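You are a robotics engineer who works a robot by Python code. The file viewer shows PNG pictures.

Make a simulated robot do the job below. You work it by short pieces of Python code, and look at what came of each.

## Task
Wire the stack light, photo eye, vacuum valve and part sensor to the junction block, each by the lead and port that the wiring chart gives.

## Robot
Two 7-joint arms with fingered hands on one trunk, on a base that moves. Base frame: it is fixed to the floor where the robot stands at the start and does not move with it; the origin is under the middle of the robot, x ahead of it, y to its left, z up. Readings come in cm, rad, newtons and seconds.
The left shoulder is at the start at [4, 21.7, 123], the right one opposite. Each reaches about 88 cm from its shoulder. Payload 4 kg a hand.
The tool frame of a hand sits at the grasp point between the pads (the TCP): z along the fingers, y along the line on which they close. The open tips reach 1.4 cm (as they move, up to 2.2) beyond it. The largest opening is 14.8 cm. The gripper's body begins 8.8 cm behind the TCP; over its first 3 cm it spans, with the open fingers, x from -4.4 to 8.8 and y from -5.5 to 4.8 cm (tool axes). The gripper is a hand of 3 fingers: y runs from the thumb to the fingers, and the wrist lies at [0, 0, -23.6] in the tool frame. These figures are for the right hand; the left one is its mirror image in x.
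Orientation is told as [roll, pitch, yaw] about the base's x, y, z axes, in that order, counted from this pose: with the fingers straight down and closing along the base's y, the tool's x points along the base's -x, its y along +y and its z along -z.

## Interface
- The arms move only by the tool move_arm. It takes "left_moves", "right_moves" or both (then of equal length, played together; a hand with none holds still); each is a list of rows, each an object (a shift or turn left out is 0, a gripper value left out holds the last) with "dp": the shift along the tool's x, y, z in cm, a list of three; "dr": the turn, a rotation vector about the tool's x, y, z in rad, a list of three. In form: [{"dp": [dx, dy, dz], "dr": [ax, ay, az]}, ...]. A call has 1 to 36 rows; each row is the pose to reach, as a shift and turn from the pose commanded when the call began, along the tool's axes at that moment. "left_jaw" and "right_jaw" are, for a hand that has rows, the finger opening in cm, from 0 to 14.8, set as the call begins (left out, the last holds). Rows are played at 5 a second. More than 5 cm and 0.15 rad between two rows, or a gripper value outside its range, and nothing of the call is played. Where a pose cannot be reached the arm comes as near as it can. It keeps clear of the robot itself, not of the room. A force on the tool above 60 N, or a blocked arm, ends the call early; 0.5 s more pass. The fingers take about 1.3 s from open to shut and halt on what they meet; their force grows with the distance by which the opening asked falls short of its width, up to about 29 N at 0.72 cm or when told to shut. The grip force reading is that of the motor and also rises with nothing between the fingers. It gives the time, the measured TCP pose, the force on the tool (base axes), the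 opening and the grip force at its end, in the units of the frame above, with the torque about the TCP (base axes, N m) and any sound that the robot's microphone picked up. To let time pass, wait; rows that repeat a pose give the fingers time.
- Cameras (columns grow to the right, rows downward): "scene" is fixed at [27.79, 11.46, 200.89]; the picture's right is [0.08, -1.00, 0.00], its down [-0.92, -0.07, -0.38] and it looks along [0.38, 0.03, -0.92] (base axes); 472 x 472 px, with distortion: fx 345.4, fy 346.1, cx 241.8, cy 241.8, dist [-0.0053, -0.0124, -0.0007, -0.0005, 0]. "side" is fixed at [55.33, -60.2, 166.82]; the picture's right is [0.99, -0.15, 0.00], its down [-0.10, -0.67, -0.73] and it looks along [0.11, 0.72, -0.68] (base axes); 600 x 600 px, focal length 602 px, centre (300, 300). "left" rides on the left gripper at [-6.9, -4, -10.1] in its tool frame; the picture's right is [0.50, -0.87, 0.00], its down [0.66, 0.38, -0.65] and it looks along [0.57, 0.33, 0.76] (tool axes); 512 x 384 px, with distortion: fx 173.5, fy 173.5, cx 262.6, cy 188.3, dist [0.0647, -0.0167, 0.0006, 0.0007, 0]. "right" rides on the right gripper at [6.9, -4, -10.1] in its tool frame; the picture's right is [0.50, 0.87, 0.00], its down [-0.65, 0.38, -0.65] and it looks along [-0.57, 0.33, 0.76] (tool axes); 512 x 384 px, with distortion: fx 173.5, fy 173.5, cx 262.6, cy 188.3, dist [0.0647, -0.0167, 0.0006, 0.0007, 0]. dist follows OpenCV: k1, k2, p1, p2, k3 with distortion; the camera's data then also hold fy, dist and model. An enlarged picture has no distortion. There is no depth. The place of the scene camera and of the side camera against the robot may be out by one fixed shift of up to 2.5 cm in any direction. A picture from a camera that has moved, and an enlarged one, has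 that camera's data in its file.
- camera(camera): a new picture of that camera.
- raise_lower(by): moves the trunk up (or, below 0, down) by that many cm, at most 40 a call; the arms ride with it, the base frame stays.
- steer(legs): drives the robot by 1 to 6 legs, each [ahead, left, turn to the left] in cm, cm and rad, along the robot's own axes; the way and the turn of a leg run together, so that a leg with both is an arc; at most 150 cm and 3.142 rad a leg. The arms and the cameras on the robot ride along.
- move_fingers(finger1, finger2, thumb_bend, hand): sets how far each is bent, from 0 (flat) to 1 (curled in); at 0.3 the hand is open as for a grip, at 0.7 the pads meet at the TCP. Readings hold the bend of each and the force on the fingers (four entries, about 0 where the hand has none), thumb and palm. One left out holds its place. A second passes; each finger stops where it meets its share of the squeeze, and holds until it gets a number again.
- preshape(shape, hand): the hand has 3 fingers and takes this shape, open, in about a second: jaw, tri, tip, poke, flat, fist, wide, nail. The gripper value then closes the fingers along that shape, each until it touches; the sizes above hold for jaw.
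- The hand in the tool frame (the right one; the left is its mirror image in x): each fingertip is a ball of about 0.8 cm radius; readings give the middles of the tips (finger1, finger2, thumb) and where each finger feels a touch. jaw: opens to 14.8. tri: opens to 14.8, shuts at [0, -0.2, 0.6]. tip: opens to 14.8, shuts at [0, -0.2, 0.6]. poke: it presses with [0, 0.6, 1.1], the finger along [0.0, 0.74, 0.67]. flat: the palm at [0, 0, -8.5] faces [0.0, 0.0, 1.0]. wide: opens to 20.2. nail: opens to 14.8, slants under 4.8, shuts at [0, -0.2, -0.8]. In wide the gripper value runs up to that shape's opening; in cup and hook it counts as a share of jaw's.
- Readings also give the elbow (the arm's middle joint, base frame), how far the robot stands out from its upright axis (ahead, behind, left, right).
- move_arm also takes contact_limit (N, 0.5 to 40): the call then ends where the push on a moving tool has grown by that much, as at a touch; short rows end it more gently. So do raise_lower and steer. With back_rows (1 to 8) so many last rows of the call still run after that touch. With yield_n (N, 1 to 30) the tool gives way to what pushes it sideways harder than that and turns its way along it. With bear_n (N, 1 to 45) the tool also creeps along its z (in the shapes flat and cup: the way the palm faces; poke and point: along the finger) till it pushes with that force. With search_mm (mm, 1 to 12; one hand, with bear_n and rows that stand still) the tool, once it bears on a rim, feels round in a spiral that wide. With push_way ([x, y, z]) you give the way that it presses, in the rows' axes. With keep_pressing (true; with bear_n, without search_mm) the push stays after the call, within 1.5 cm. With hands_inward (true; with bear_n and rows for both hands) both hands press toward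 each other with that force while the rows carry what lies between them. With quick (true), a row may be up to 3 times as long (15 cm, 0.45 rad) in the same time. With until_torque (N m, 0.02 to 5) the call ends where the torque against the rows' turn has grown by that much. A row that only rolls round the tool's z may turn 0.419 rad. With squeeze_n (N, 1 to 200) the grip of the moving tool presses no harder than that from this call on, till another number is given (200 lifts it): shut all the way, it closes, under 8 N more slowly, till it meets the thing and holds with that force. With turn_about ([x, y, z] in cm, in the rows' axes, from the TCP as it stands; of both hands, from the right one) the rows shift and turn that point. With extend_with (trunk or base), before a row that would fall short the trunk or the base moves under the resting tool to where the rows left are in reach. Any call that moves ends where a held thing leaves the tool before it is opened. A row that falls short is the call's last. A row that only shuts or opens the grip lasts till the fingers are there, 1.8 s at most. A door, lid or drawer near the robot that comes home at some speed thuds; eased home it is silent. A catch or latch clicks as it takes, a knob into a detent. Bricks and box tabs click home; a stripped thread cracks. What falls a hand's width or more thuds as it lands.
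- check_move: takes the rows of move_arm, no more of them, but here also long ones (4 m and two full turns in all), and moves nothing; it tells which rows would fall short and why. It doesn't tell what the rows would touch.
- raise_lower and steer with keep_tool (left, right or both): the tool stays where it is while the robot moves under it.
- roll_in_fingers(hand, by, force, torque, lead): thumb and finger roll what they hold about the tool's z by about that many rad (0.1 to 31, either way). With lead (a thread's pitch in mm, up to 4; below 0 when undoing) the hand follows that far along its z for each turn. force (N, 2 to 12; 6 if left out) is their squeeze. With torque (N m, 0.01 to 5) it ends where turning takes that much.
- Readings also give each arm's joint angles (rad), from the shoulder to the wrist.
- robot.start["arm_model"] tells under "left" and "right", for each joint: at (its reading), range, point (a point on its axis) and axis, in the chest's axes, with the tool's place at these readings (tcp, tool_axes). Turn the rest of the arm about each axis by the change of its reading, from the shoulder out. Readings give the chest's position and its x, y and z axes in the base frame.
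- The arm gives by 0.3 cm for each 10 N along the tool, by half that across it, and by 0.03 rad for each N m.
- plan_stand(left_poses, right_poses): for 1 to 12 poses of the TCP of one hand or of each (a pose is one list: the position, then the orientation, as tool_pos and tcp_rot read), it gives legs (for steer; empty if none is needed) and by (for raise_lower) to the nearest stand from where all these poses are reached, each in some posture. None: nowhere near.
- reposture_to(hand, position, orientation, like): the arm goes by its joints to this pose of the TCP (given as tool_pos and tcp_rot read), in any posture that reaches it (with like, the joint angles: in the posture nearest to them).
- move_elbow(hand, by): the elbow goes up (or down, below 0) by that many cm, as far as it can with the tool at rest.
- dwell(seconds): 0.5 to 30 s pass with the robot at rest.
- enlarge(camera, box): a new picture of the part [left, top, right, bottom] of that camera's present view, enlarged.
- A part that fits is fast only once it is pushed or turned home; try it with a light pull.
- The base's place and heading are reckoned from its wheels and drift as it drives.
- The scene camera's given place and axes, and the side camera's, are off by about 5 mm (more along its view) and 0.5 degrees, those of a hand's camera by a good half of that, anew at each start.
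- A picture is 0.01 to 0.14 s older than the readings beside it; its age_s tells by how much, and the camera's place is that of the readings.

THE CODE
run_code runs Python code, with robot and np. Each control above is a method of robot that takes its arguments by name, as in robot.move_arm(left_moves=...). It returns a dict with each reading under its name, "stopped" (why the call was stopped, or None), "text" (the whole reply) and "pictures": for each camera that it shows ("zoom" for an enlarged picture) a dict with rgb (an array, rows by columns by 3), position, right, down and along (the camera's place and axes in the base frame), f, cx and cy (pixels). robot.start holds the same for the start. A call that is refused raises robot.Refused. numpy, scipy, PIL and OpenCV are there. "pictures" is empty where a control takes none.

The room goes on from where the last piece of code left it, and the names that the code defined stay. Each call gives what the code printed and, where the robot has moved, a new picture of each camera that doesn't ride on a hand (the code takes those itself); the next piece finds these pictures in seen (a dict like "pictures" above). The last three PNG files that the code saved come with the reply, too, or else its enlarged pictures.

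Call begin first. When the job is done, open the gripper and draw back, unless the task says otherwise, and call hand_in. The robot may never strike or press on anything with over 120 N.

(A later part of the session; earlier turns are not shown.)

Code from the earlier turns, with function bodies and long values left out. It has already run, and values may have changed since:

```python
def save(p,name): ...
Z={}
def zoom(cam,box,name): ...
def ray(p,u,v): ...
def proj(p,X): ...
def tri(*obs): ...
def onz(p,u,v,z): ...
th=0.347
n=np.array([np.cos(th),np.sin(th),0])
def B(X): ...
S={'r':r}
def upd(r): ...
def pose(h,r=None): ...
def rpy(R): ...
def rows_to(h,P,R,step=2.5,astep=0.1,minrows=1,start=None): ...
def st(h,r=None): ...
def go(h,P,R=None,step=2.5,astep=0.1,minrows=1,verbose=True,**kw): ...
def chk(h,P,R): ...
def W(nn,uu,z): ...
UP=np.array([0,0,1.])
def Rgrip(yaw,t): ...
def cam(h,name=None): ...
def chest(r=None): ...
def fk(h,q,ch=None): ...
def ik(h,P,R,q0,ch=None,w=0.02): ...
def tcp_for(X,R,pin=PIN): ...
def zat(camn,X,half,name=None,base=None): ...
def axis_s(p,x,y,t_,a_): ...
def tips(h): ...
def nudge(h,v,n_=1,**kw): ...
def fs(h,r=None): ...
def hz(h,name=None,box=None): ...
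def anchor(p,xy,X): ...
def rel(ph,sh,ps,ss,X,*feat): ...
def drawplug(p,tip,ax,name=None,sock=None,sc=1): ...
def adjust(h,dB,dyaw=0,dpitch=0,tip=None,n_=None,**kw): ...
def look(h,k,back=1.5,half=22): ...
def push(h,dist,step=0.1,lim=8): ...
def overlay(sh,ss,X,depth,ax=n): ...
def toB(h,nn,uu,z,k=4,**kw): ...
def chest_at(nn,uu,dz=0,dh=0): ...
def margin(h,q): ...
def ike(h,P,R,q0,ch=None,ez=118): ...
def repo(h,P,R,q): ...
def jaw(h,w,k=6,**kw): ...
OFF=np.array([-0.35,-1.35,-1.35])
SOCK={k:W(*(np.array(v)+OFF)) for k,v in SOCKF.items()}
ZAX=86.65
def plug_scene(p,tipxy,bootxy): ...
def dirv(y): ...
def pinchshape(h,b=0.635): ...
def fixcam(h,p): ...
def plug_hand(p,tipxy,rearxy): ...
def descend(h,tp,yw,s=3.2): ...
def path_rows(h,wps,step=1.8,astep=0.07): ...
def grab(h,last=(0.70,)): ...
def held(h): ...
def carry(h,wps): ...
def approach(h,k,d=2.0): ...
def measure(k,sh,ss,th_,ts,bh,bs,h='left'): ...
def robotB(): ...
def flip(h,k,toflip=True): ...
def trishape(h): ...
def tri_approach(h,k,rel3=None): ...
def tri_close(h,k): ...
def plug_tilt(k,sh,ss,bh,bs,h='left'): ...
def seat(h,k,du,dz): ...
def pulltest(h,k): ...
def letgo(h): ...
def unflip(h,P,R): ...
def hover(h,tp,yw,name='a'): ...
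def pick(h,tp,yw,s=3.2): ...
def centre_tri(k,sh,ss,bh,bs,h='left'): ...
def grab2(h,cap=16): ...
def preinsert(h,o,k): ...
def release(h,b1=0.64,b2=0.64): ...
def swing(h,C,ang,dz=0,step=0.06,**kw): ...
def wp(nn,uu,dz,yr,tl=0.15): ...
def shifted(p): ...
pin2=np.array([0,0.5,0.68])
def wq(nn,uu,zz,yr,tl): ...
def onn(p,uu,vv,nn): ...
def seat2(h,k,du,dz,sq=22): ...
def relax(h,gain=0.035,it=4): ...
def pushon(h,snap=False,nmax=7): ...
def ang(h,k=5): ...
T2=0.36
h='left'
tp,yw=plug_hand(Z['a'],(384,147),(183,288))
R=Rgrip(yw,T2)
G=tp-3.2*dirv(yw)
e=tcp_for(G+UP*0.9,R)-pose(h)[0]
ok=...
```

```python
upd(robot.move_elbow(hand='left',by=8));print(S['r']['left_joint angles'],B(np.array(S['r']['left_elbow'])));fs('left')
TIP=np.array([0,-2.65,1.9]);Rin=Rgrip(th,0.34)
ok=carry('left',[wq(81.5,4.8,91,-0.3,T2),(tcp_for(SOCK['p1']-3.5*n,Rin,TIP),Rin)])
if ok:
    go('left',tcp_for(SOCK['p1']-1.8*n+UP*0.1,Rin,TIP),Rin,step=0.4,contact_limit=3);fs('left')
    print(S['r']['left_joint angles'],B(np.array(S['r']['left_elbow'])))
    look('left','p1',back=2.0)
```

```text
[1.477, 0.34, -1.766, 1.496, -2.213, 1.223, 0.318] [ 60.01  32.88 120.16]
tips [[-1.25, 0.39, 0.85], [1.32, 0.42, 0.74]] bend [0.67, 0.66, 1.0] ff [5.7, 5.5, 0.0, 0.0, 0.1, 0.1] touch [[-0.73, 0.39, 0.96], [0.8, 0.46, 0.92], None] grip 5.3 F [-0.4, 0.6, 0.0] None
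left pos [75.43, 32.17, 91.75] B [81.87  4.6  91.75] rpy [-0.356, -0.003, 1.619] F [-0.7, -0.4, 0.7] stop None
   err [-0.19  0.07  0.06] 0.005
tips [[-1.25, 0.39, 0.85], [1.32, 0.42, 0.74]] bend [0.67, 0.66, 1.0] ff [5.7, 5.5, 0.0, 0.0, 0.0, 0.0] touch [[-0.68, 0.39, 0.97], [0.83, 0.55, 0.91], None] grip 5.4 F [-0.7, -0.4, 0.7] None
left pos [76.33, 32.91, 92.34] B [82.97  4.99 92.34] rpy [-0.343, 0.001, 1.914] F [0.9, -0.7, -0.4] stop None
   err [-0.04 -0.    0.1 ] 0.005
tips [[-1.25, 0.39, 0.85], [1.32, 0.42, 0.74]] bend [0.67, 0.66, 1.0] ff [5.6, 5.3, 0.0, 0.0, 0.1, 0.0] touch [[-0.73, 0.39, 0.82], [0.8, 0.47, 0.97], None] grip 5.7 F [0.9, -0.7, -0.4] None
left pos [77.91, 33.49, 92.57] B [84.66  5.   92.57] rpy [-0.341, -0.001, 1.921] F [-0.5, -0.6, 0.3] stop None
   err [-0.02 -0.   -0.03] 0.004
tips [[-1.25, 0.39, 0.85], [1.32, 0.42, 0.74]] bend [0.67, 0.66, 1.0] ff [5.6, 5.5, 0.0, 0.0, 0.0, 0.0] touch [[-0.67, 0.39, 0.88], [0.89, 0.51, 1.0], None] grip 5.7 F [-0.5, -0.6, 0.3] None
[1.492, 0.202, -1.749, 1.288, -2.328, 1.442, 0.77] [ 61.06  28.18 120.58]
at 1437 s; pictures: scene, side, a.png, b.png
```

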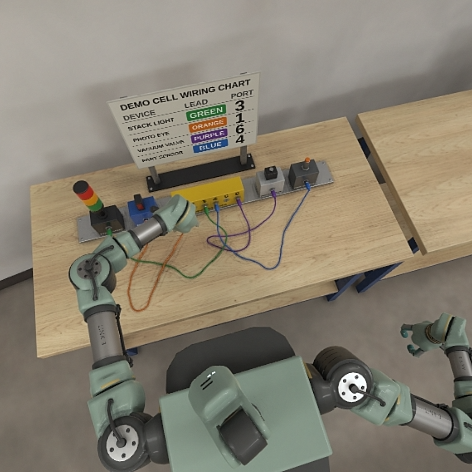

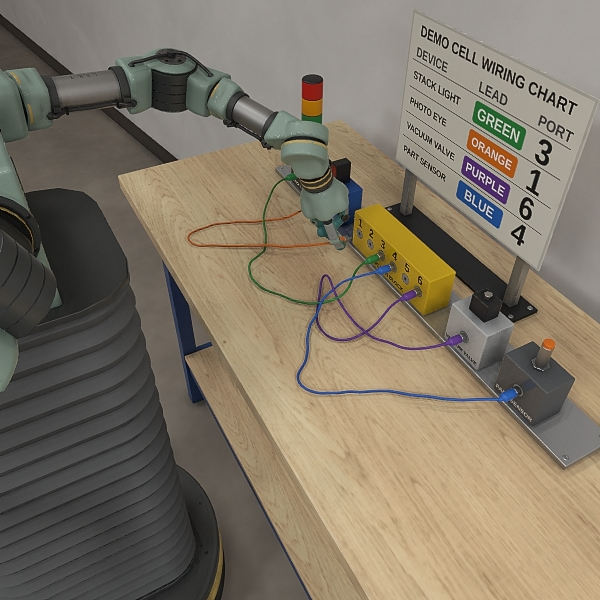

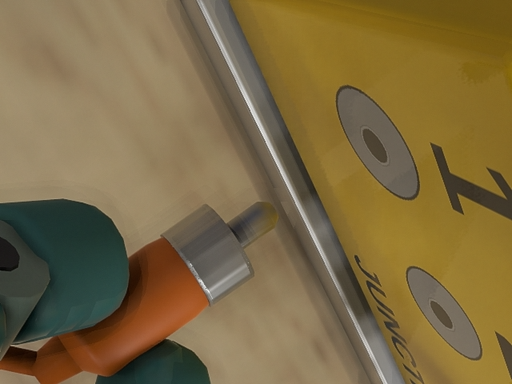

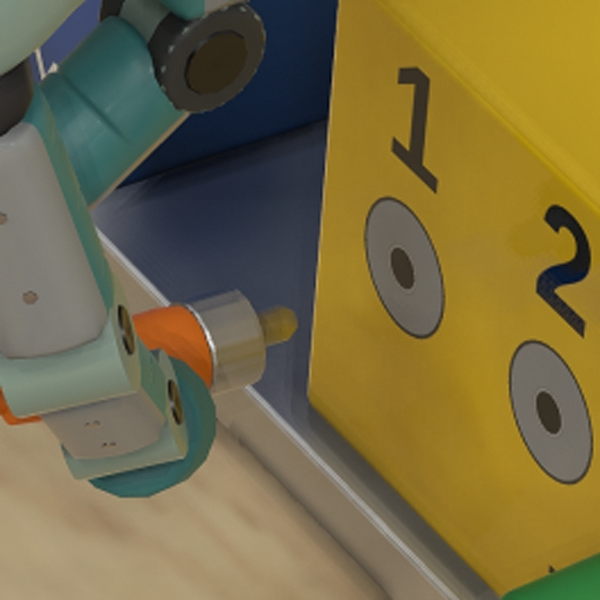

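```python
o,ya,pi_=measure('p1',(374,145),(402,268),(273,211),(294,320),(186,269),(193,350))
adjust('left',(-0.9-o[0],-o[1],-o[2]),-0.8*np.clip(ya,-.15,.15),-0.8*(np.clip(pi_,-.12,.12)+0.01));fs('left');look('left','p1',back=2.0);
```

```text
hand cam shift [0.16 0.03 0.04]
rel [-1.94 -0.06 -0.24] [0.0, 0.0]
rel [-3.69 -0.01 -0.21] [0.03, 0.03]
len 1.76 yaw -0.033 pitch -0.016
tips [[-1.25, 0.39, 0.85], [1.32, 0.42, 0.74]] bend [0.67, 0.66, 1.0] ff [5.6, 5.5, 0.0, 0.0, 0.0, 0.1] touch [[-0.7, 0.41, 0.9], [0.77, 0.58, 1.0], None] grip 5.4 F [-0.7, -0.6, 0.1] None
at 1438 s; pictures: scene, side, d.png, a.png, b.png
```

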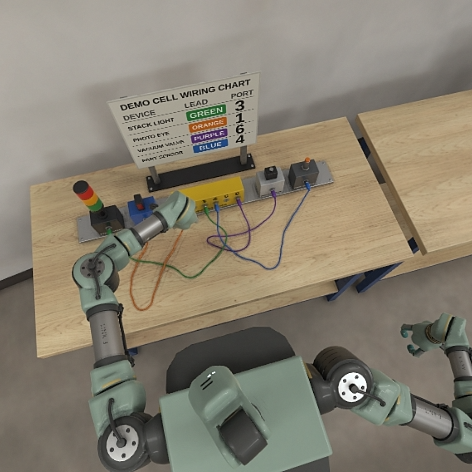

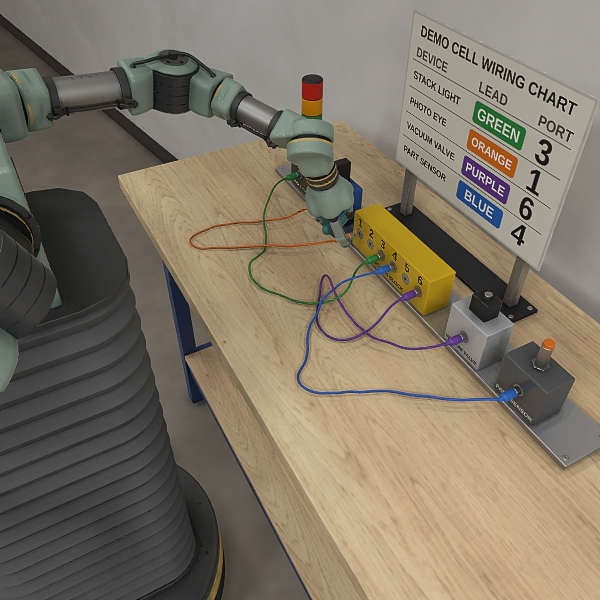

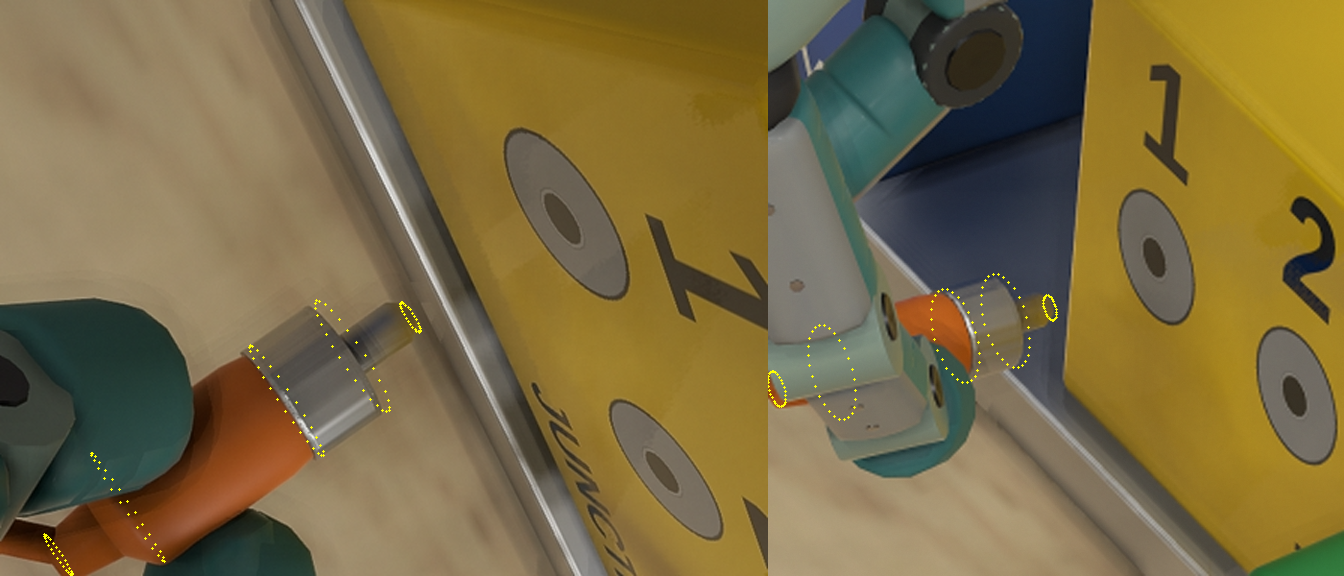

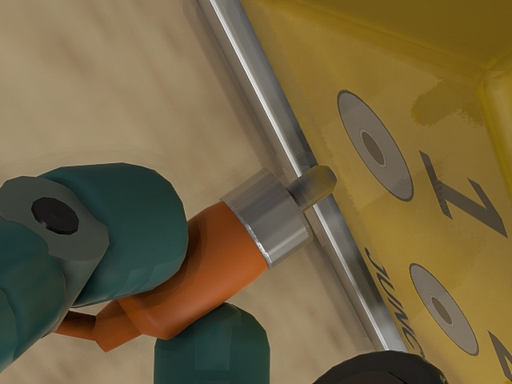

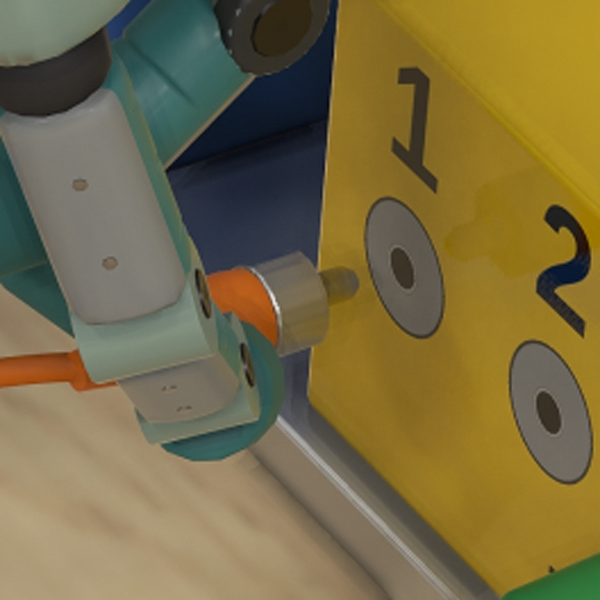

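```python
o,ya,pi_=measure('p1',(371,147),(402,268),(332,176),(355,281),(246,234),(257,311))
h='left'
if abs(ya)<0.07 and abs(pi_)<0.07:
    adjust(h,(-0.45-o[0],-o[1],-o[2]));last=0
    for i in range(7):
        if not held(h): print('LOST');break
        push(h,0.35 if i<2 else 0.2,lim=5)
        F=B(np.array(S['r'][h+'_mean force']))
        if F[0]<-4.4 or (F[0]<-2 and F[0]>last-0.2): break
        if F[0]<-2: nudge(h,UP*0.03)
        last=F[0]
    ang(h,2)
    look(h,'p1',back=2.0)
```

```text
hand cam shift [ 0.09 -0.01  0.03]
rel [-0.84 -0.01  0.06] [0.0, 0.0]
rel [-2.58  0.01  0.11] [0.02, 0.02]
len 1.75 yaw -0.008 pitch -0.026
push 0.35 TCP [86.28  4.94 92.74] F [ 0.11  0.16 -0.22] ff [5.5, 5.3] tips [[-1.25, 0.39, 0.85], [1.32, 0.42, 0.74]]  []
push 0.35 TCP [86.69  4.97 92.72] F [-1.97  0.47  0.09] ff [6.1, 5.7] tips [[-1.25, 0.39, 0.85], [1.31, 0.51, 0.87]]  []
push 0.2 TCP [86.85  4.9  92.76] F [-3.56  0.38  0.11] ff [6.4, 6.1] tips [[-1.21, 0.47, 0.76], [1.27, 0.67, 0.85]]  []
push 0.2 TCP [87.02  5.07 92.91] F [-4.43  0.37  0.11] ff [6.4, 6.1] tips [[-1.16, 0.57, 0.83], [1.34, 0.69, 0.83]]  []
below [0.19 0.18] ff [[6.3, 6.1], [6.4, 6.1]] gap 2.5 F [-4.6, -1.33, 0.12] z 92.91
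at 1446 s; pictures: scene, side, d.png, a.png, b.png
```

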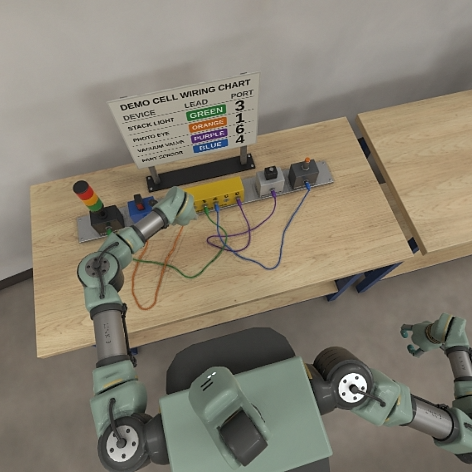

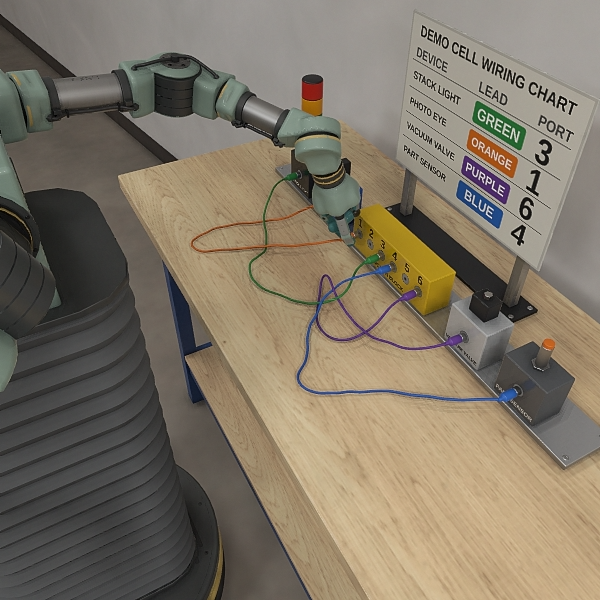

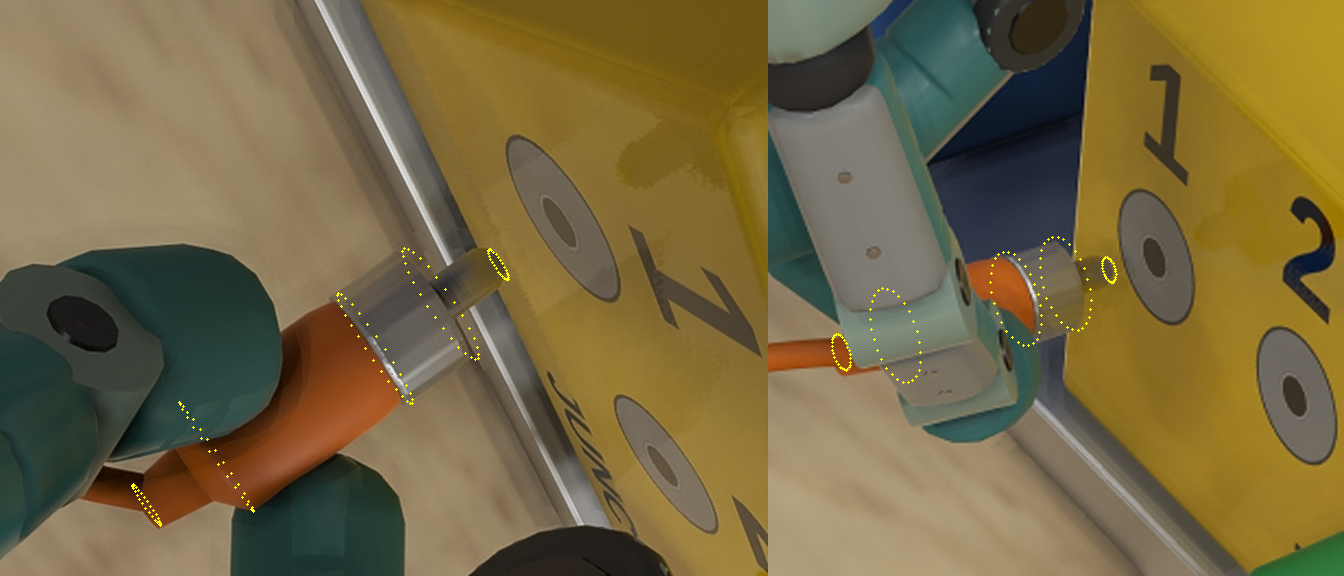

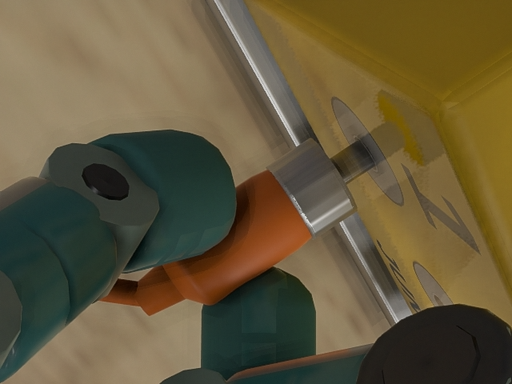

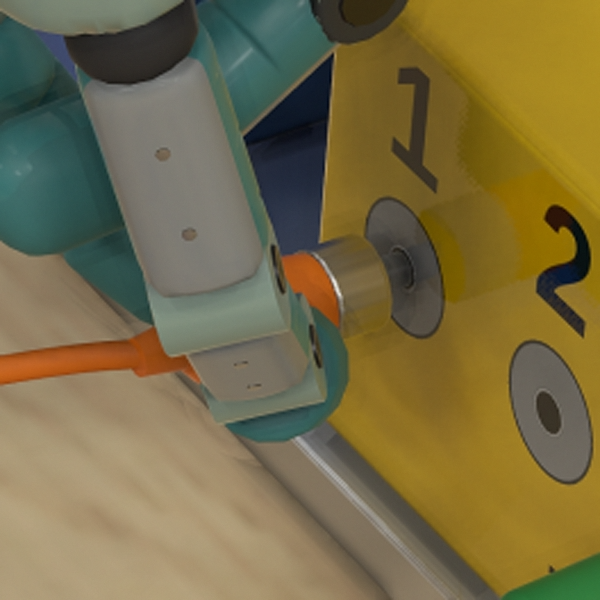

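```python
push(h,0.12,lim=5)
F=B(np.array(S['r'][h+'_mean force']))
nudge(h,n*(F[0]+1.0)*0.075-UP*0.08,4);upd(robot.dwell(seconds=0.5));st(h)
upd(robot.move_fingers(finger1=0.645,finger2=0.645,hand=h));fs(h)
zat('side',SOCK['p1']-2.0*n-W(*OFF),22,'c')
nudge(h,W(-0.1,0,-0.42),3,contact_limit=3);st(h);fs(h)
look(h,'p1',back=2.0);
```

```text
push 0.12 TCP [87.06  5.   92.78] F [-5.28  0.2   0.42] ff [6.4, 5.9] tips [[-1.16, 0.57, 0.83], [1.34, 0.69, 0.83]]  []
left pos [80.11, 34.29, 92.71] B [87.    5.   92.71] rpy [-0.343, -0.002, 1.949] F [-2.3, -0.99, 0.29] stop None
tips [[-1.68, 0.93, 0.59], [1.59, 0.84, 0.7]] bend [0.64, 0.64, 1.0] ff [0.0, 0.1, 0.0, 0.0, 0.0, 0.0] touch None grip 0.0 F [0.1, -0.6, 0.4] None
left pos [79.97, 34.21, 92.29] B [86.84  4.97 92.29] rpy [-0.344, -0.002, 1.949] F [0.7, 0.3, -1.2] stop None
tips [[-1.68, 0.93, 0.59], [1.59, 0.84, 0.7]] bend [0.64, 0.64, 1.0] ff [0.1, 0.1, 0.0, 0.0, 0.1, 0.1] touch None grip 0.0 F [0.7, 0.3, -1.2] None
at 1451 s; pictures: scene, side, c.png, a.png, b.png
```

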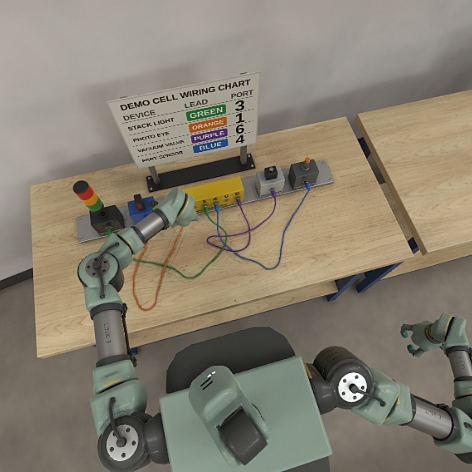

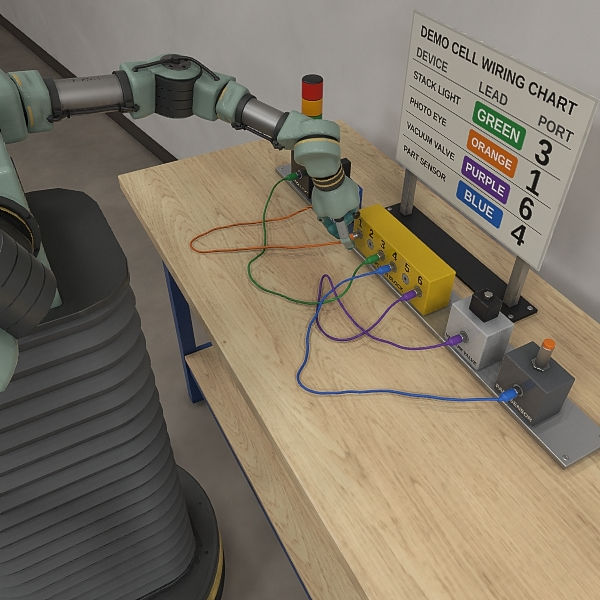

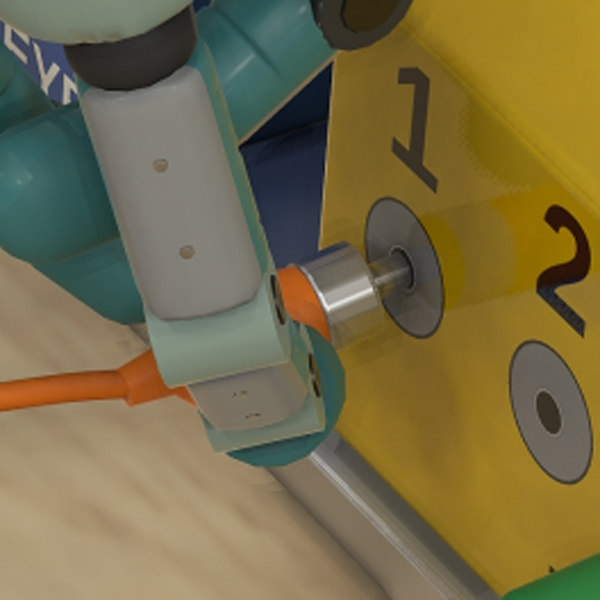

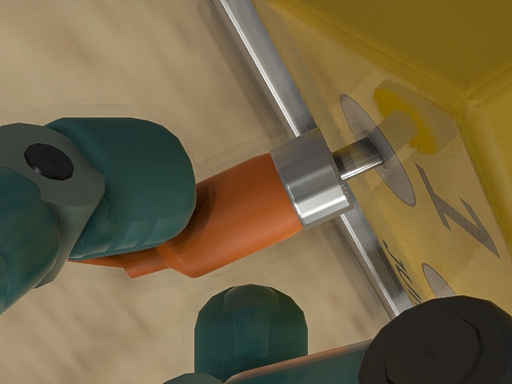

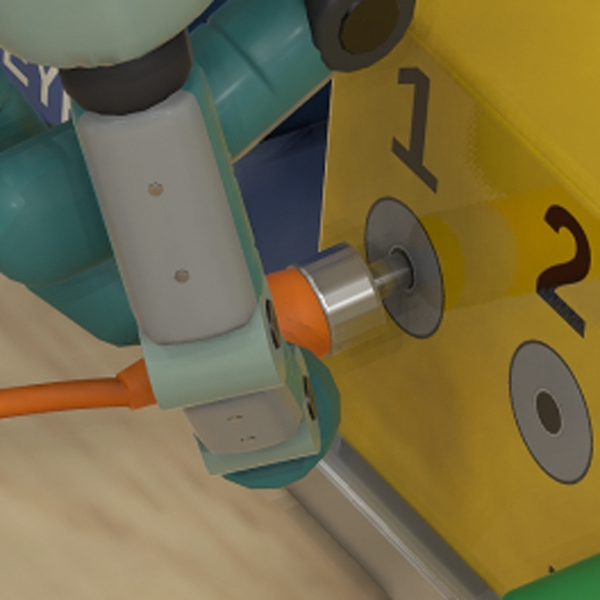

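```python
nudge(h,W(-0.1,0.05,-0.35),3,contact_limit=3);st(h)
nudge(h,[0,0,0],1,squeeze_n=9)
for b_ in (0.66,0.68,0.70):
    upd(robot.move_fingers(finger1=b_,finger2=b_,hand=h));upd(robot.dwell(seconds=0.5));fs(h)
nudge(h,[0,0,0],1,squeeze_n=16)
for b_ in (0.71,0.72):
    upd(robot.move_fingers(finger1=b_,finger2=b_,hand=h));upd(robot.dwell(seconds=0.8));fs(h)
    if min(S['r'][h+'_finger forces'][:2])>5.8: break
nudge(h,UP*0.55,5);ang(h,2);st(h)
look(h,'p1',back=2.0);
```

```text
left pos [79.79, 34.14, 92.0] B [86.64  4.97 92.  ] rpy [-0.344, -0.002, 1.949] F [-0.1, 0.3, 0.2] stop None
tips [[-1.39, 0.83, 0.59], [1.26, 0.71, 0.65]] bend [0.65, 0.66, 1.0] ff [0.1, 0.0, 0.1, 0.0, 0.1, 0.0] touch None grip 0.6 F [0.9, 0.3, 0.0] None
tips [[-1.12, 0.59, 0.59], [1.09, 0.6, 0.54]] bend [0.68, 0.68, 1.0] ff [0.0, 0.1, 0.0, 0.0, 0.1, 0.0] touch None grip 0.1 F [0.5, 0.7, 0.1] None
tips [[-0.88, 0.37, 0.61], [0.78, 0.42, 0.63]] bend [0.7, 0.7, 1.0] ff [0.1, 0.0, 0.1, 0.0, 0.0, 0.0] touch None grip 0.1 F [-0.2, 0.0, 0.1] None
tips [[-0.7, 0.33, 0.48], [0.65, 0.18, 0.48]] bend [0.7, 0.7, 1.0] ff [0.0, 0.0, 0.0, 0.0, 0.0, 0.0] touch None grip 0.1 F [0.2, -0.2, 0.0] None
tips [[-0.7, 0.26, 0.38], [0.72, 0.33, 0.32]] bend [0.71, 0.71, 1.0] ff [0.0, 0.1, 0.0, 0.0, 0.1, 0.0] touch None grip 0.0 F [0.4, 0.8, -0.6] None
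no touch
left pos [79.82, 34.11, 92.46] B [86.66  4.93 92.46] rpy [-0.344, -0.002, 1.949] F [-0.03, 0.01, 0.09] stop None
at 1465 s; pictures: scene, side, a.png, b.png
```

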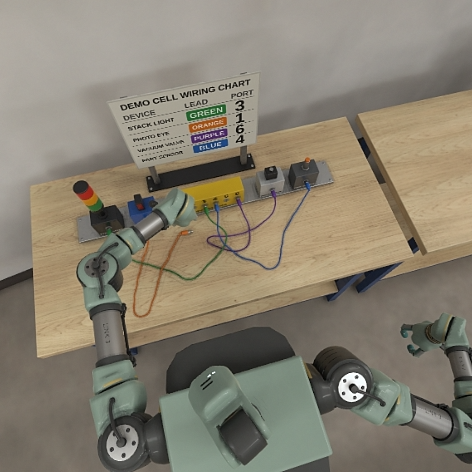

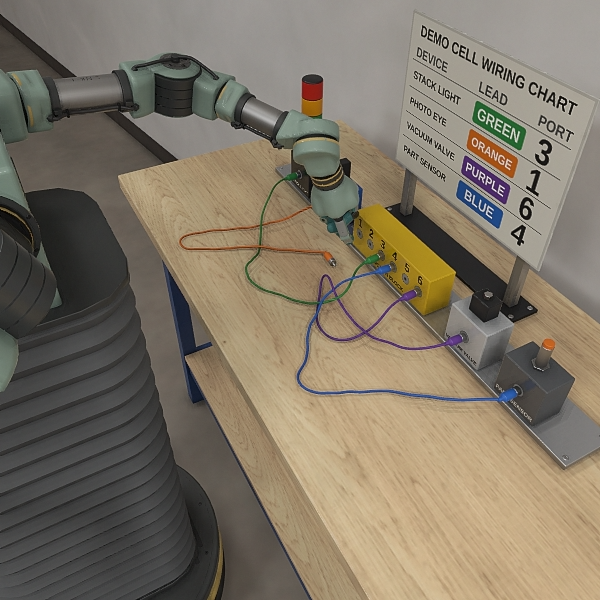

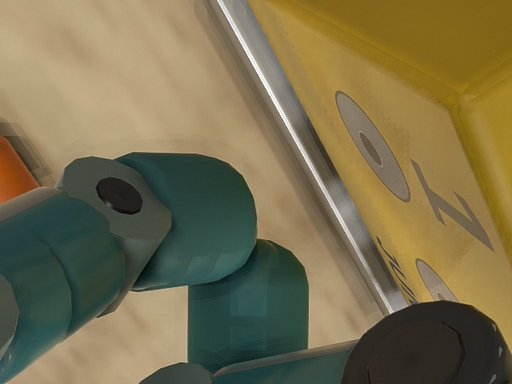

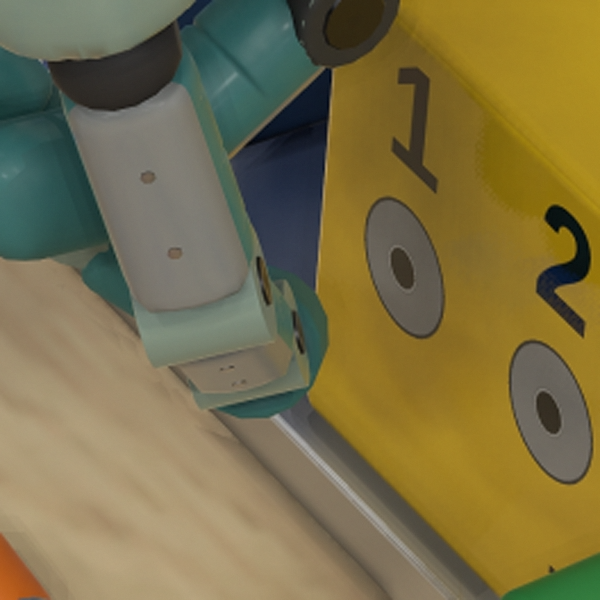

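```python
nudge('left',-n*3+UP*6,6,contact_limit=4)
upd(robot.move_fingers(finger1=0.64,finger2=0.64,hand='left'))
Rg=Rgrip(th-1.0,T2)
go('left',tcp_for(W(78.5,8,ZAX+7),Rg),Rg,contact_limit=4)
print(S['r']['left_joint angles'],B(np.array(S['r']['left_elbow'])))
Z['a']=fixcam('left',zat('left',W(81.5,4.5,87),42,'a'))
zat('side',W(81,4.5,87)-W(*OFF),25,'b')
zat('side',W(74,14,87)-W(*OFF),80,'c');
```

```text
left pos [71.6, 33.85, 94.51] B [78.84  7.48 94.51] rpy [-0.358, 0.004, 0.918] F [-0.3, 0.0, 0.5] stop None
   err [ 0.02 -0.03  0.03] 0.004
[1.518, 0.468, -1.728, 1.543, -1.977, 1.211, -0.243] [ 58.82  37.2  122.09]
at 1472 s; pictures: scene, side, a.png, b.png, c.png
```

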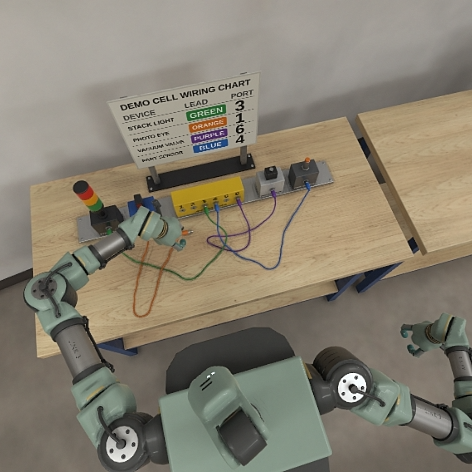

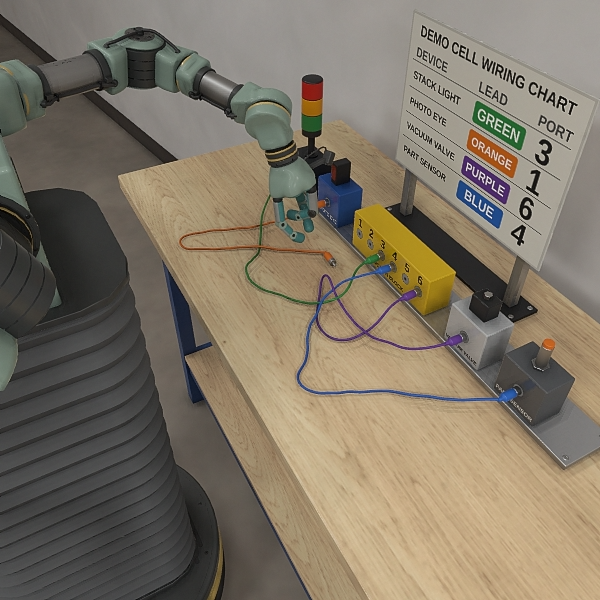

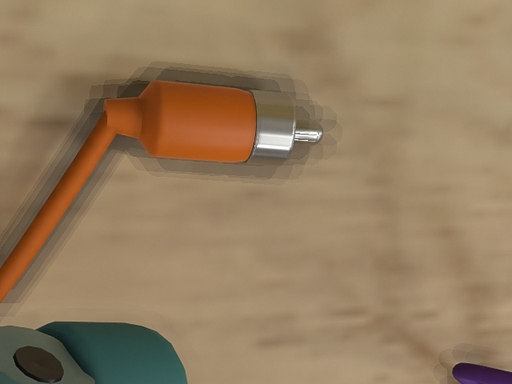

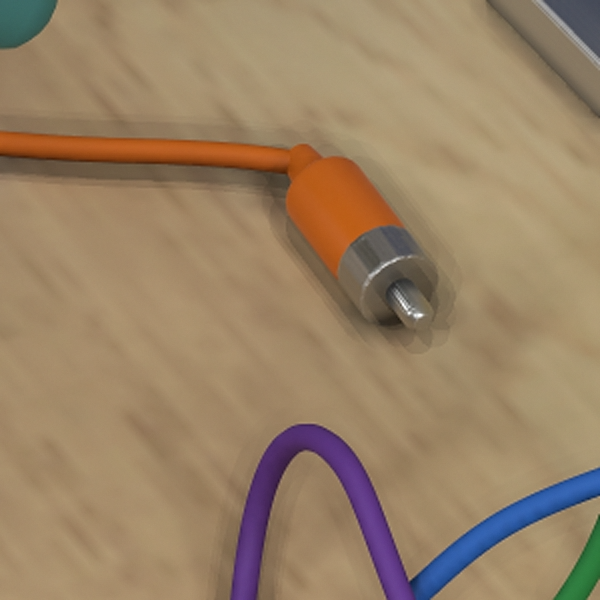

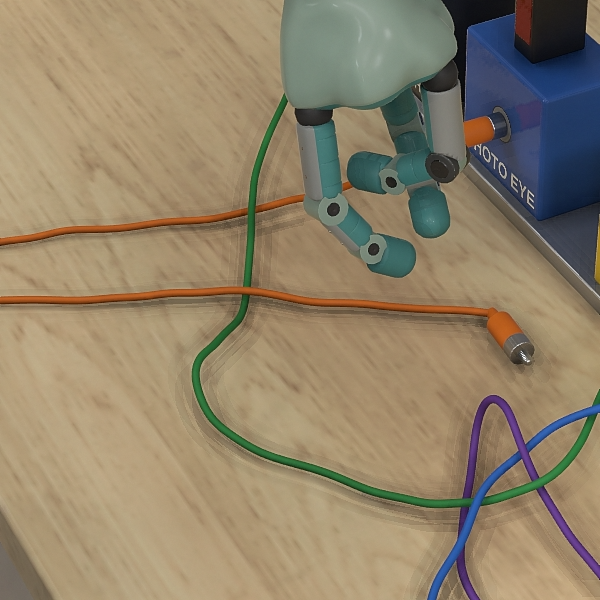

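```python
h='left'
tp,yw=plug_hand(Z['a'],(321,135),(107,116))
yh=yw+0.25;R=Rgrip(yh,0.45);G=tp-2.7*dirv(yw)
upd(robot.move_fingers(finger1=0.63,finger2=0.63,hand=h))
go(h,tcp_for(G+UP*4,R),R,step=1.0,contact_limit=3)
go(h,tcp_for(G+UP*0.9,R),R,step=0.5,contact_limit=3)
e=tcp_for(G+UP*0.9,R)-pose(h)[0];e[2]=0;nudge(h,0.6*e)
nudge(h,-UP*1.2,12,contact_limit=2.5);st(h);fs(h)
nudge(h,UP*0.12,2)
hz(h,'a');zat('side',G+UP*7-W(*OFF),70,'b');
```

```text
tip [82.91  3.22 86.65] len 4.95 yaw rel -1.663
left pos [76.39, 33.28, 91.68] B [83.15  5.32 91.68] rpy [-0.453, -0.003, 0.507] F [-0.4, 0.6, -0.3] stop None
   err [ 0.08  0.06 -0.09] 0.005
left pos [76.66, 33.17, 88.34] B [83.37  5.12 88.34] rpy [-0.452, -0.004, 0.499] F [-0.5, 0.2, 0.0] stop None
   err [-0.19  0.17  0.15] 0.007
left pos [76.53, 33.33, 87.97] B [83.3   5.32 87.97] rpy [-0.45, -0.004, 0.499] F [-0.5, -0.1, 3.6] stop stopped in row 8 (left hand): the force on the tool changed by as much as was asked; the commanded pose now lies on the row's line, as far along as the tool got
tips [[-1.88, 1.02, 0.7], [1.81, 1.04, 0.68]] bend [0.62, 0.63, 1.0] ff [1.5, 1.9, 0.0, 0.0, 0.0, 0.0] touch [[-1.65, 1.31, 1.53], [1.47, 1.37, 1.58], None] grip 1.7 F [-0.5, -0.1, 3.6] stopped in row 8 (left hand): the force on the tool changed by as much as was asked; the commanded pose now lies on the row's line, as far along as the tool got
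at 1482 s; pictures: scene, side, a.png, b.png
```

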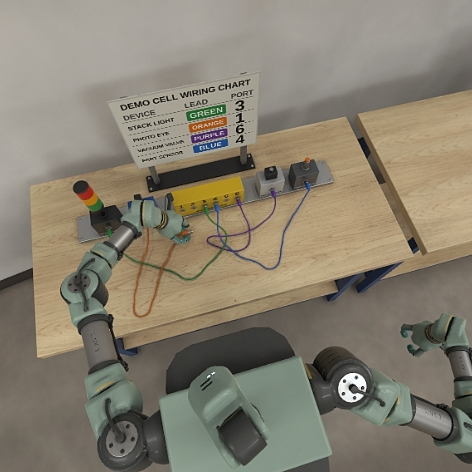

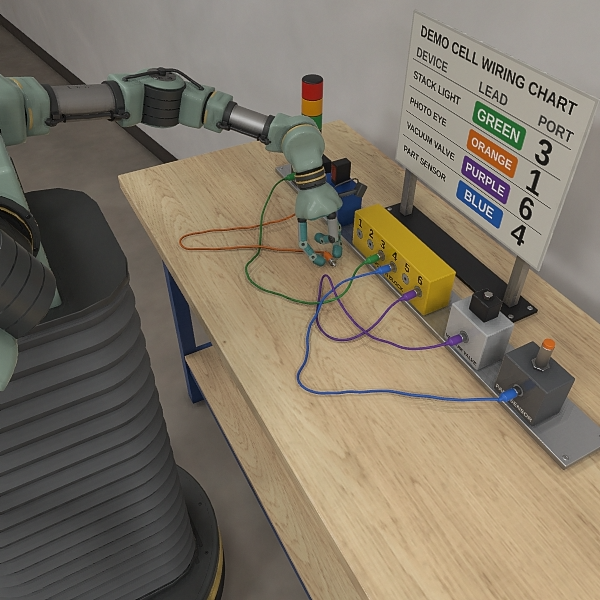

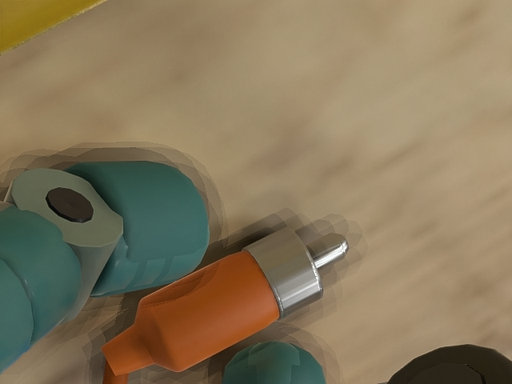

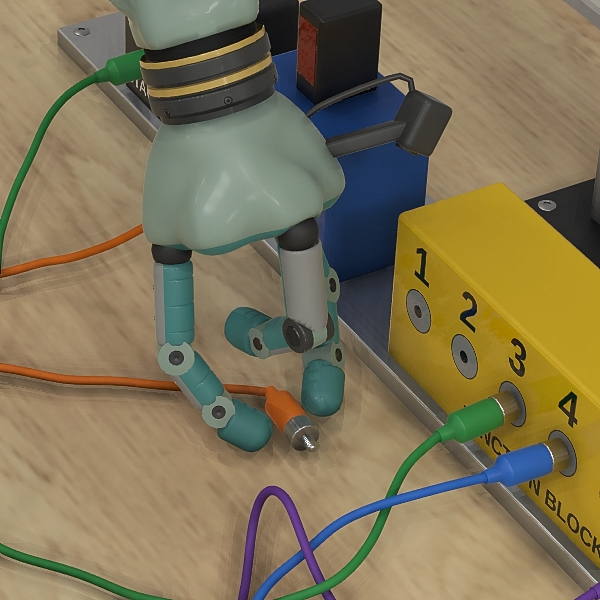

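```python
nudge(h,[0,0,0],1,squeeze_n=9)
upd(robot.move_fingers(finger1=0.66,finger2=0.66,hand=h))
upd(robot.move_fingers(finger1=0.70,finger2=0.70,hand=h));upd(robot.dwell(seconds=0.8));fs(h)
nudge(h,[0,0,0],1,squeeze_n=16)
upd(robot.move_fingers(finger1=0.71,finger2=0.71,hand=h));upd(robot.dwell(seconds=0.8));fs(h)
nudge(h,UP*0.45,3)
p,Ra=pose(h);z0=(p+Ra@pin2)[2]
ok=carry(h,[wq(83,5.5,z0,-0.9,0.45),wq(83.3,5.3,z0,-0.25,0.45)])
nudge(h,-UP*1.0,10,contact_limit=2.0);st(h)
upd(robot.move_fingers(finger1=0.64,finger2=0.64,hand=h));upd(robot.dwell(seconds=0.5));fs(h)
nudge(h,UP*4,6,contact_limit=4)
go(h,W(72,6,108),Rgrip(th-0.2,0.6))
zat('side',W(82,5.5,87)-W(*OFF),25,'b');
```

```text
tips [[-1.14, 0.71, 0.84], [1.57, 0.67, 0.76]] bend [0.66, 0.65, 1.0] ff [3.4, 2.4, 0.0, 0.0, 0.1, 0.1] touch [[-0.57, 0.81, 0.83], [0.89, 0.59, 0.85], None] grip 3.2 F [-0.4, 0.3, 2.9] None
tips [[-0.85, 0.34, 0.64], [1.47, 0.67, 0.89]] bend [0.69, 0.65, 1.0] ff [7.8, 7.4, 0.0, 0.0, 0.0, 0.0] touch [[-0.55, 0.48, 0.88], [0.91, 0.63, 0.97], None] grip 7.1 F [0.9, -0.3, 3.4] None
left pos [76.37, 33.3, 88.5] B [83.14  5.34 88.5 ] rpy [-0.446, -0.002, 1.015] F [0.2, -0.4, -0.1] stop None
   err [-0.06  0.02 -0.04] 0.005
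tips [[-0.93, 0.4, 0.56], [1.37, 0.84, 0.86]] bend [0.69, 0.64, 1.0] ff [6.5, 5.9, 0.1, 0.0, 0.0, 0.1] touch [[-0.41, 0.55, 1.09], [0.9, 0.76, 1.23], None] grip 6.5 F [0.2, -0.4, -0.1] None
left pos [76.78, 33.45, 88.31] B [83.58  5.35 88.31] rpy [-0.458, 0.001, 1.668] F [-0.6, -0.3, 0.1] stop None
   err [-0.09 -0.12  0.15] 0.008
tips [[-0.93, 0.4, 0.56], [1.37, 0.84, 0.86]] bend [0.69, 0.64, 1.0] ff [6.8, 6.0, 0.0, 0.1, 0.0, 0.0] touch [[-0.52, 0.72, 1.26], [0.88, 0.77, 1.05], None] grip 6.6 F [-0.6, -0.3, 0.1] None
left pos [76.66, 33.38, 88.26] B [83.44  5.32 88.26] rpy [-0.458, 0.001, 1.668] F [0.4, 0.1, 1.4] stop stopped in row 3 (left hand): the force on the tool changed by as much as was asked; the commanded pose now lies on the row's line, as far along as the tool got
tips [[-1.69, 0.93, 0.6], [1.63, 1.05, 0.61]] bend [0.64, 0.64, 0.99] ff [0.0, 0.1, 0.0, 0.0, 0.0, 0.1] touch None grip 0.0 F [-0.7, 0.5, 0.3] None
left pos [65.7, 29.85, 108.03] B [ 71.94   5.73 108.03] rpy [-0.598, 0.002, 1.718] F [-0.5, -0.4, 0.3] stop None
   err [-0.03  0.28 -0.03] 0.003
at 1502 s; pictures: scene, side, b.png
```

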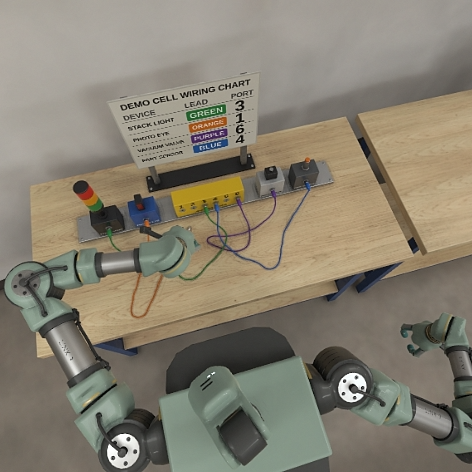

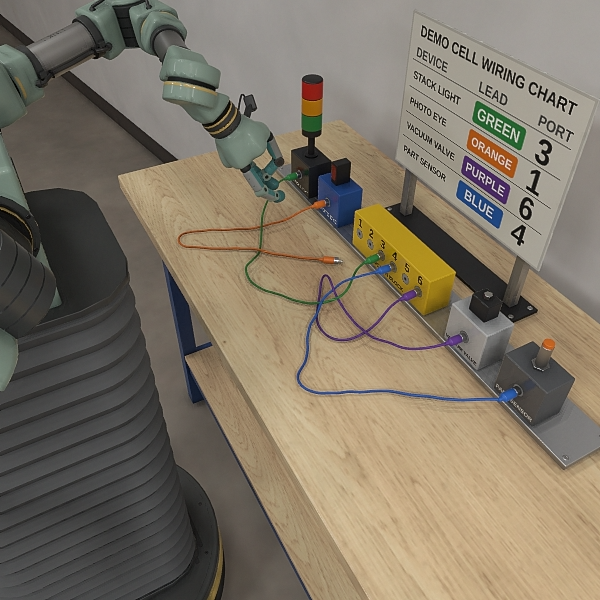

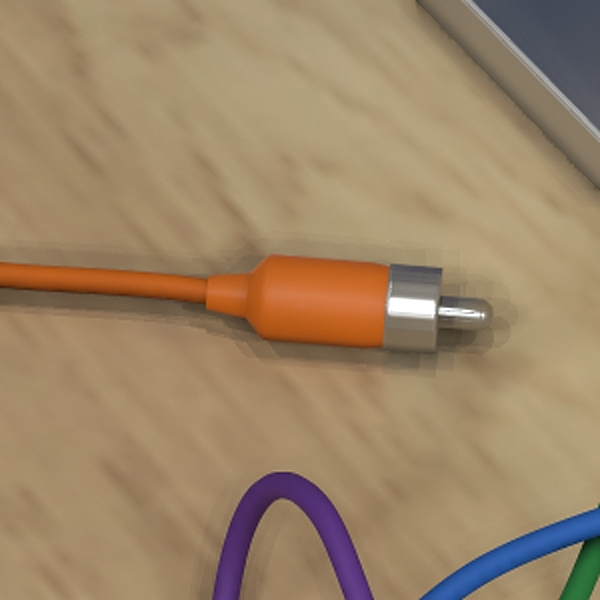

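```python
tp,yw=plug_hand(shifted(Z['b']),(491,314),(207,292))
P_=W(68,4,111);R_=Rgrip(th-0.2,0.6)
go(h,P_,R_)
q,e,el=ike(h,P_,R_,np.array([1.5,0.6,-1.5,2.2,1.4,-2.0,-1.0]),ez=124);print(q,e,B(el))
repo(h,P_,R_,q)
T3=0.55
R=Rgrip(yw,T3);G=tp-3.2*dirv(yw)
go(h,tcp_for(G+UP*11-dirv(yw)*3.5,R),R,verbose=False)
go(h,tcp_for(G+UP*4.5-dirv(yw)*3.5,R),R,step=1.2,contact_limit=4)
if S['r']['left_elbow'][2]<113: upd(robot.move_elbow(hand=h,by=6))
print(S['r'][h+'_joint angles'],B(np.array(S['r'][h+'_elbow'])))
Z['a']=fixcam(h,zat(h,G+dirv(yw)*0.7,38,'a'))
```

```text
tip [84.9   3.92 86.65] len 4.91 yaw rel -0.618
left pos [62.6, 26.89, 111.13] B [ 68.01   4.   111.13] rpy [-0.6, 0.002, 1.718] F [-0.5, 0.3, -0.2] stop None
   err [-0.01 -0.   -0.13] 0.002
[ 1.56  0.37 -1.33  2.22  1.89 -2.23 -0.81] 0.001426253581693315 [ 59.83  33.54 124.67]
left pos [62.67, 26.95, 111.06] B [ 68.1    4.03 111.06] rpy [-0.6, 0.0, 1.72] F [-0.5, 0.2, 1.0] stop None
[1.599, 0.368, -1.361, 2.229, 1.887, -2.189, -0.805] [ 60.08  33.79 125.75]
left pos [72.61, 33.99, 92.13] B [79.84  7.27 92.13] rpy [-0.55, 0.007, 1.304] F [0.3, 0.0, -0.2] stop None
   err [-0.1   0.24  0.01] 0.008
[1.119, 0.504, -1.281, 1.719, 1.319, -1.422, -2.18] [ 55.26  38.62 110.59]
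at 1516 s; pictures: scene, side, a.png
```

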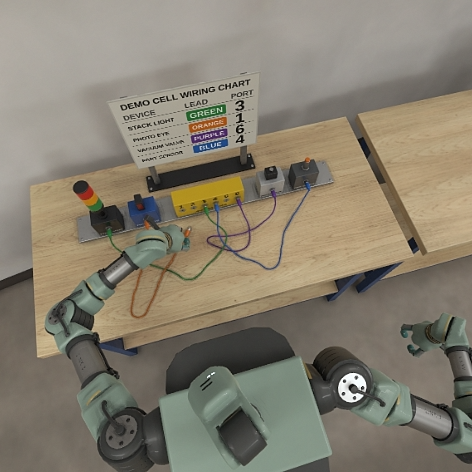

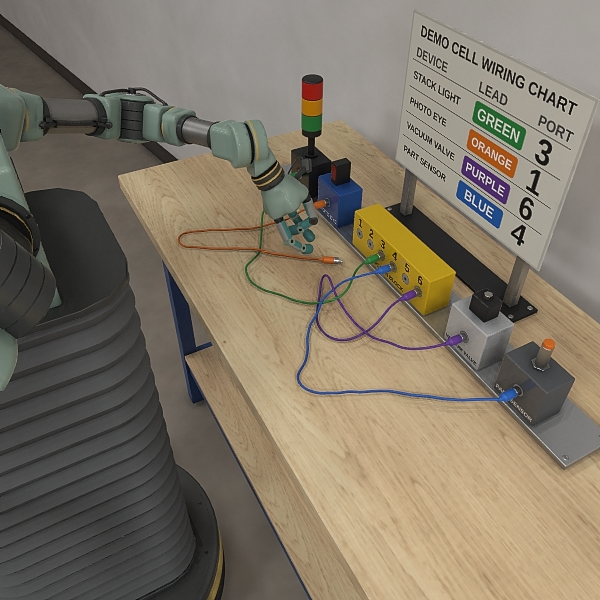

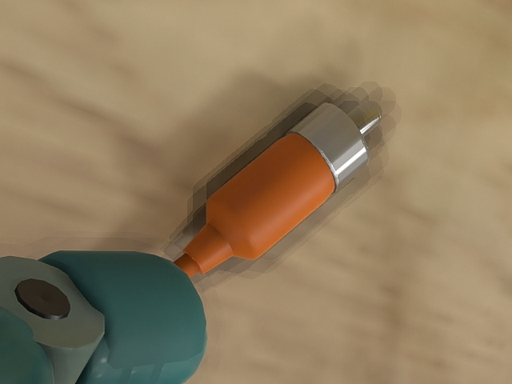

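```python
tp,yw=plug_hand(Z['a'],(377,111),(195,263))
T3=0.5
R=Rgrip(yw,T3);G=tp-3.3*dirv(yw)
go(h,tcp_for(G+UP*3,R),R,step=1.2,verbose=False)
go(h,tcp_for(G+UP*0.9,R),R,step=0.7,contact_limit=3)
e=tcp_for(G+UP*0.9,R)-pose(h)[0];e[2]=0;nudge(h,0.6*e)
Z['a']=fixcam(h,hz(h,'a'))
nudge(h,[0,0,0],1,squeeze_n=9)
upd(robot.move_fingers(finger1=0.65,finger2=0.65,hand=h))
nudge(h,-UP*1.6,16,contact_limit=3.0);upd(robot.dwell(seconds=0.6));st(h);fs(h)
if S['r'][h+'_mean force'][2]<2.5: nudge(h,-UP*0.15,2)
upd(robot.move_fingers(finger1=0.70,finger2=0.70,hand=h));upd(robot.dwell(seconds=1.2));fs(h);st(h)
nudge(h,[0,0,0],1,squeeze_n=16)
for b_ in (0.71,0.72,0.725):
    if S['r'][h+'_mean force'][2]<2.2: nudge(h,-UP*0.12,2)
    upd(robot.move_fingers(finger1=b_,finger2=b_,hand=h));upd(robot.dwell(seconds=1));fs(h)
    if b_>0.715 and min(S['r'][h+'_finger forces'][:2])>6.3: break
st(h)
if held(h): nudge(h,UP*0.9,4);ang(h,4)
hz(h,'b');
```

```text
tip [85.28  3.8  86.65] len 4.88 yaw rel -0.627
left pos [76.17, 33.37, 88.49] B [82.98  5.48 88.49] rpy [-0.5, 0.0, 1.287] F [0.3, 0.3, 0.3] stop None
   err [ 0.06 -0.02  0.03] 0.004
left pos [76.28, 33.18, 87.88] B [83.02  5.26 87.88] rpy [-0.5, 0.0, 1.287] F [-0.09, 0.09, 0.59] stop None
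tips [[-1.6, 0.64, 0.6], [1.49, 0.76, 0.55]] bend [0.65, 0.66, 1.0] ff [0.0, 0.0, 0.0, 0.0, 0.1, 0.0] touch None grip 0.0 F [0.5, -0.1, -0.2] None
tips [[-1.25, 0.82, 0.69], [1.54, 0.8, 0.72]] bend [0.66, 0.65, 1.0] ff [3.5, 3.2, 0.0, 0.1, 0.0, 0.0] touch [[-0.95, 1.02, 1.17], [0.98, 1.02, 1.14], None] grip 3.3 F [-1.6, -0.3, 4.4] None
left pos [76.28, 33.21, 87.92] B [83.03  5.29 87.92] rpy [-0.502, 0.001, 1.285] F [-1.09, 0.47, 4.56] stop None
tips [[-1.29, 0.65, 0.76], [1.47, 0.62, 0.81]] bend [0.66, 0.66, 1.0] ff [4.6, 5.1, 0.0, 0.0, 0.0, 0.0] touch [[-0.77, 0.68, 1.2], [0.9, 0.67, 1.23], None] grip 4.9 F [-1.5, -0.5, 4.7] None
tips [[-1.35, 0.4, 0.73], [1.27, 0.27, 0.7]] bend [0.67, 0.67, 1.0] ff [7.4, 7.4, 0.0, 0.0, 0.1, 0.0] touch [[-0.73, 0.42, 0.8], [0.74, 0.33, 0.92], None] grip 7.5 F [-0.1, -0.2, 2.5] None
left pos [76.24, 33.34, 87.81] B [83.03  5.43 87.81] rpy [-0.5, 0.0, 1.287] F [0.1, 0.33, 2.33] stop None
below [ 0.12 -0.03] ff [[6.1, 6.1], [6.2, 6.0]] gap 2.6 F [-0.02, 0.13, -0.42] z 88.63
at 1535 s; pictures: scene, side, a.png, b.png
```

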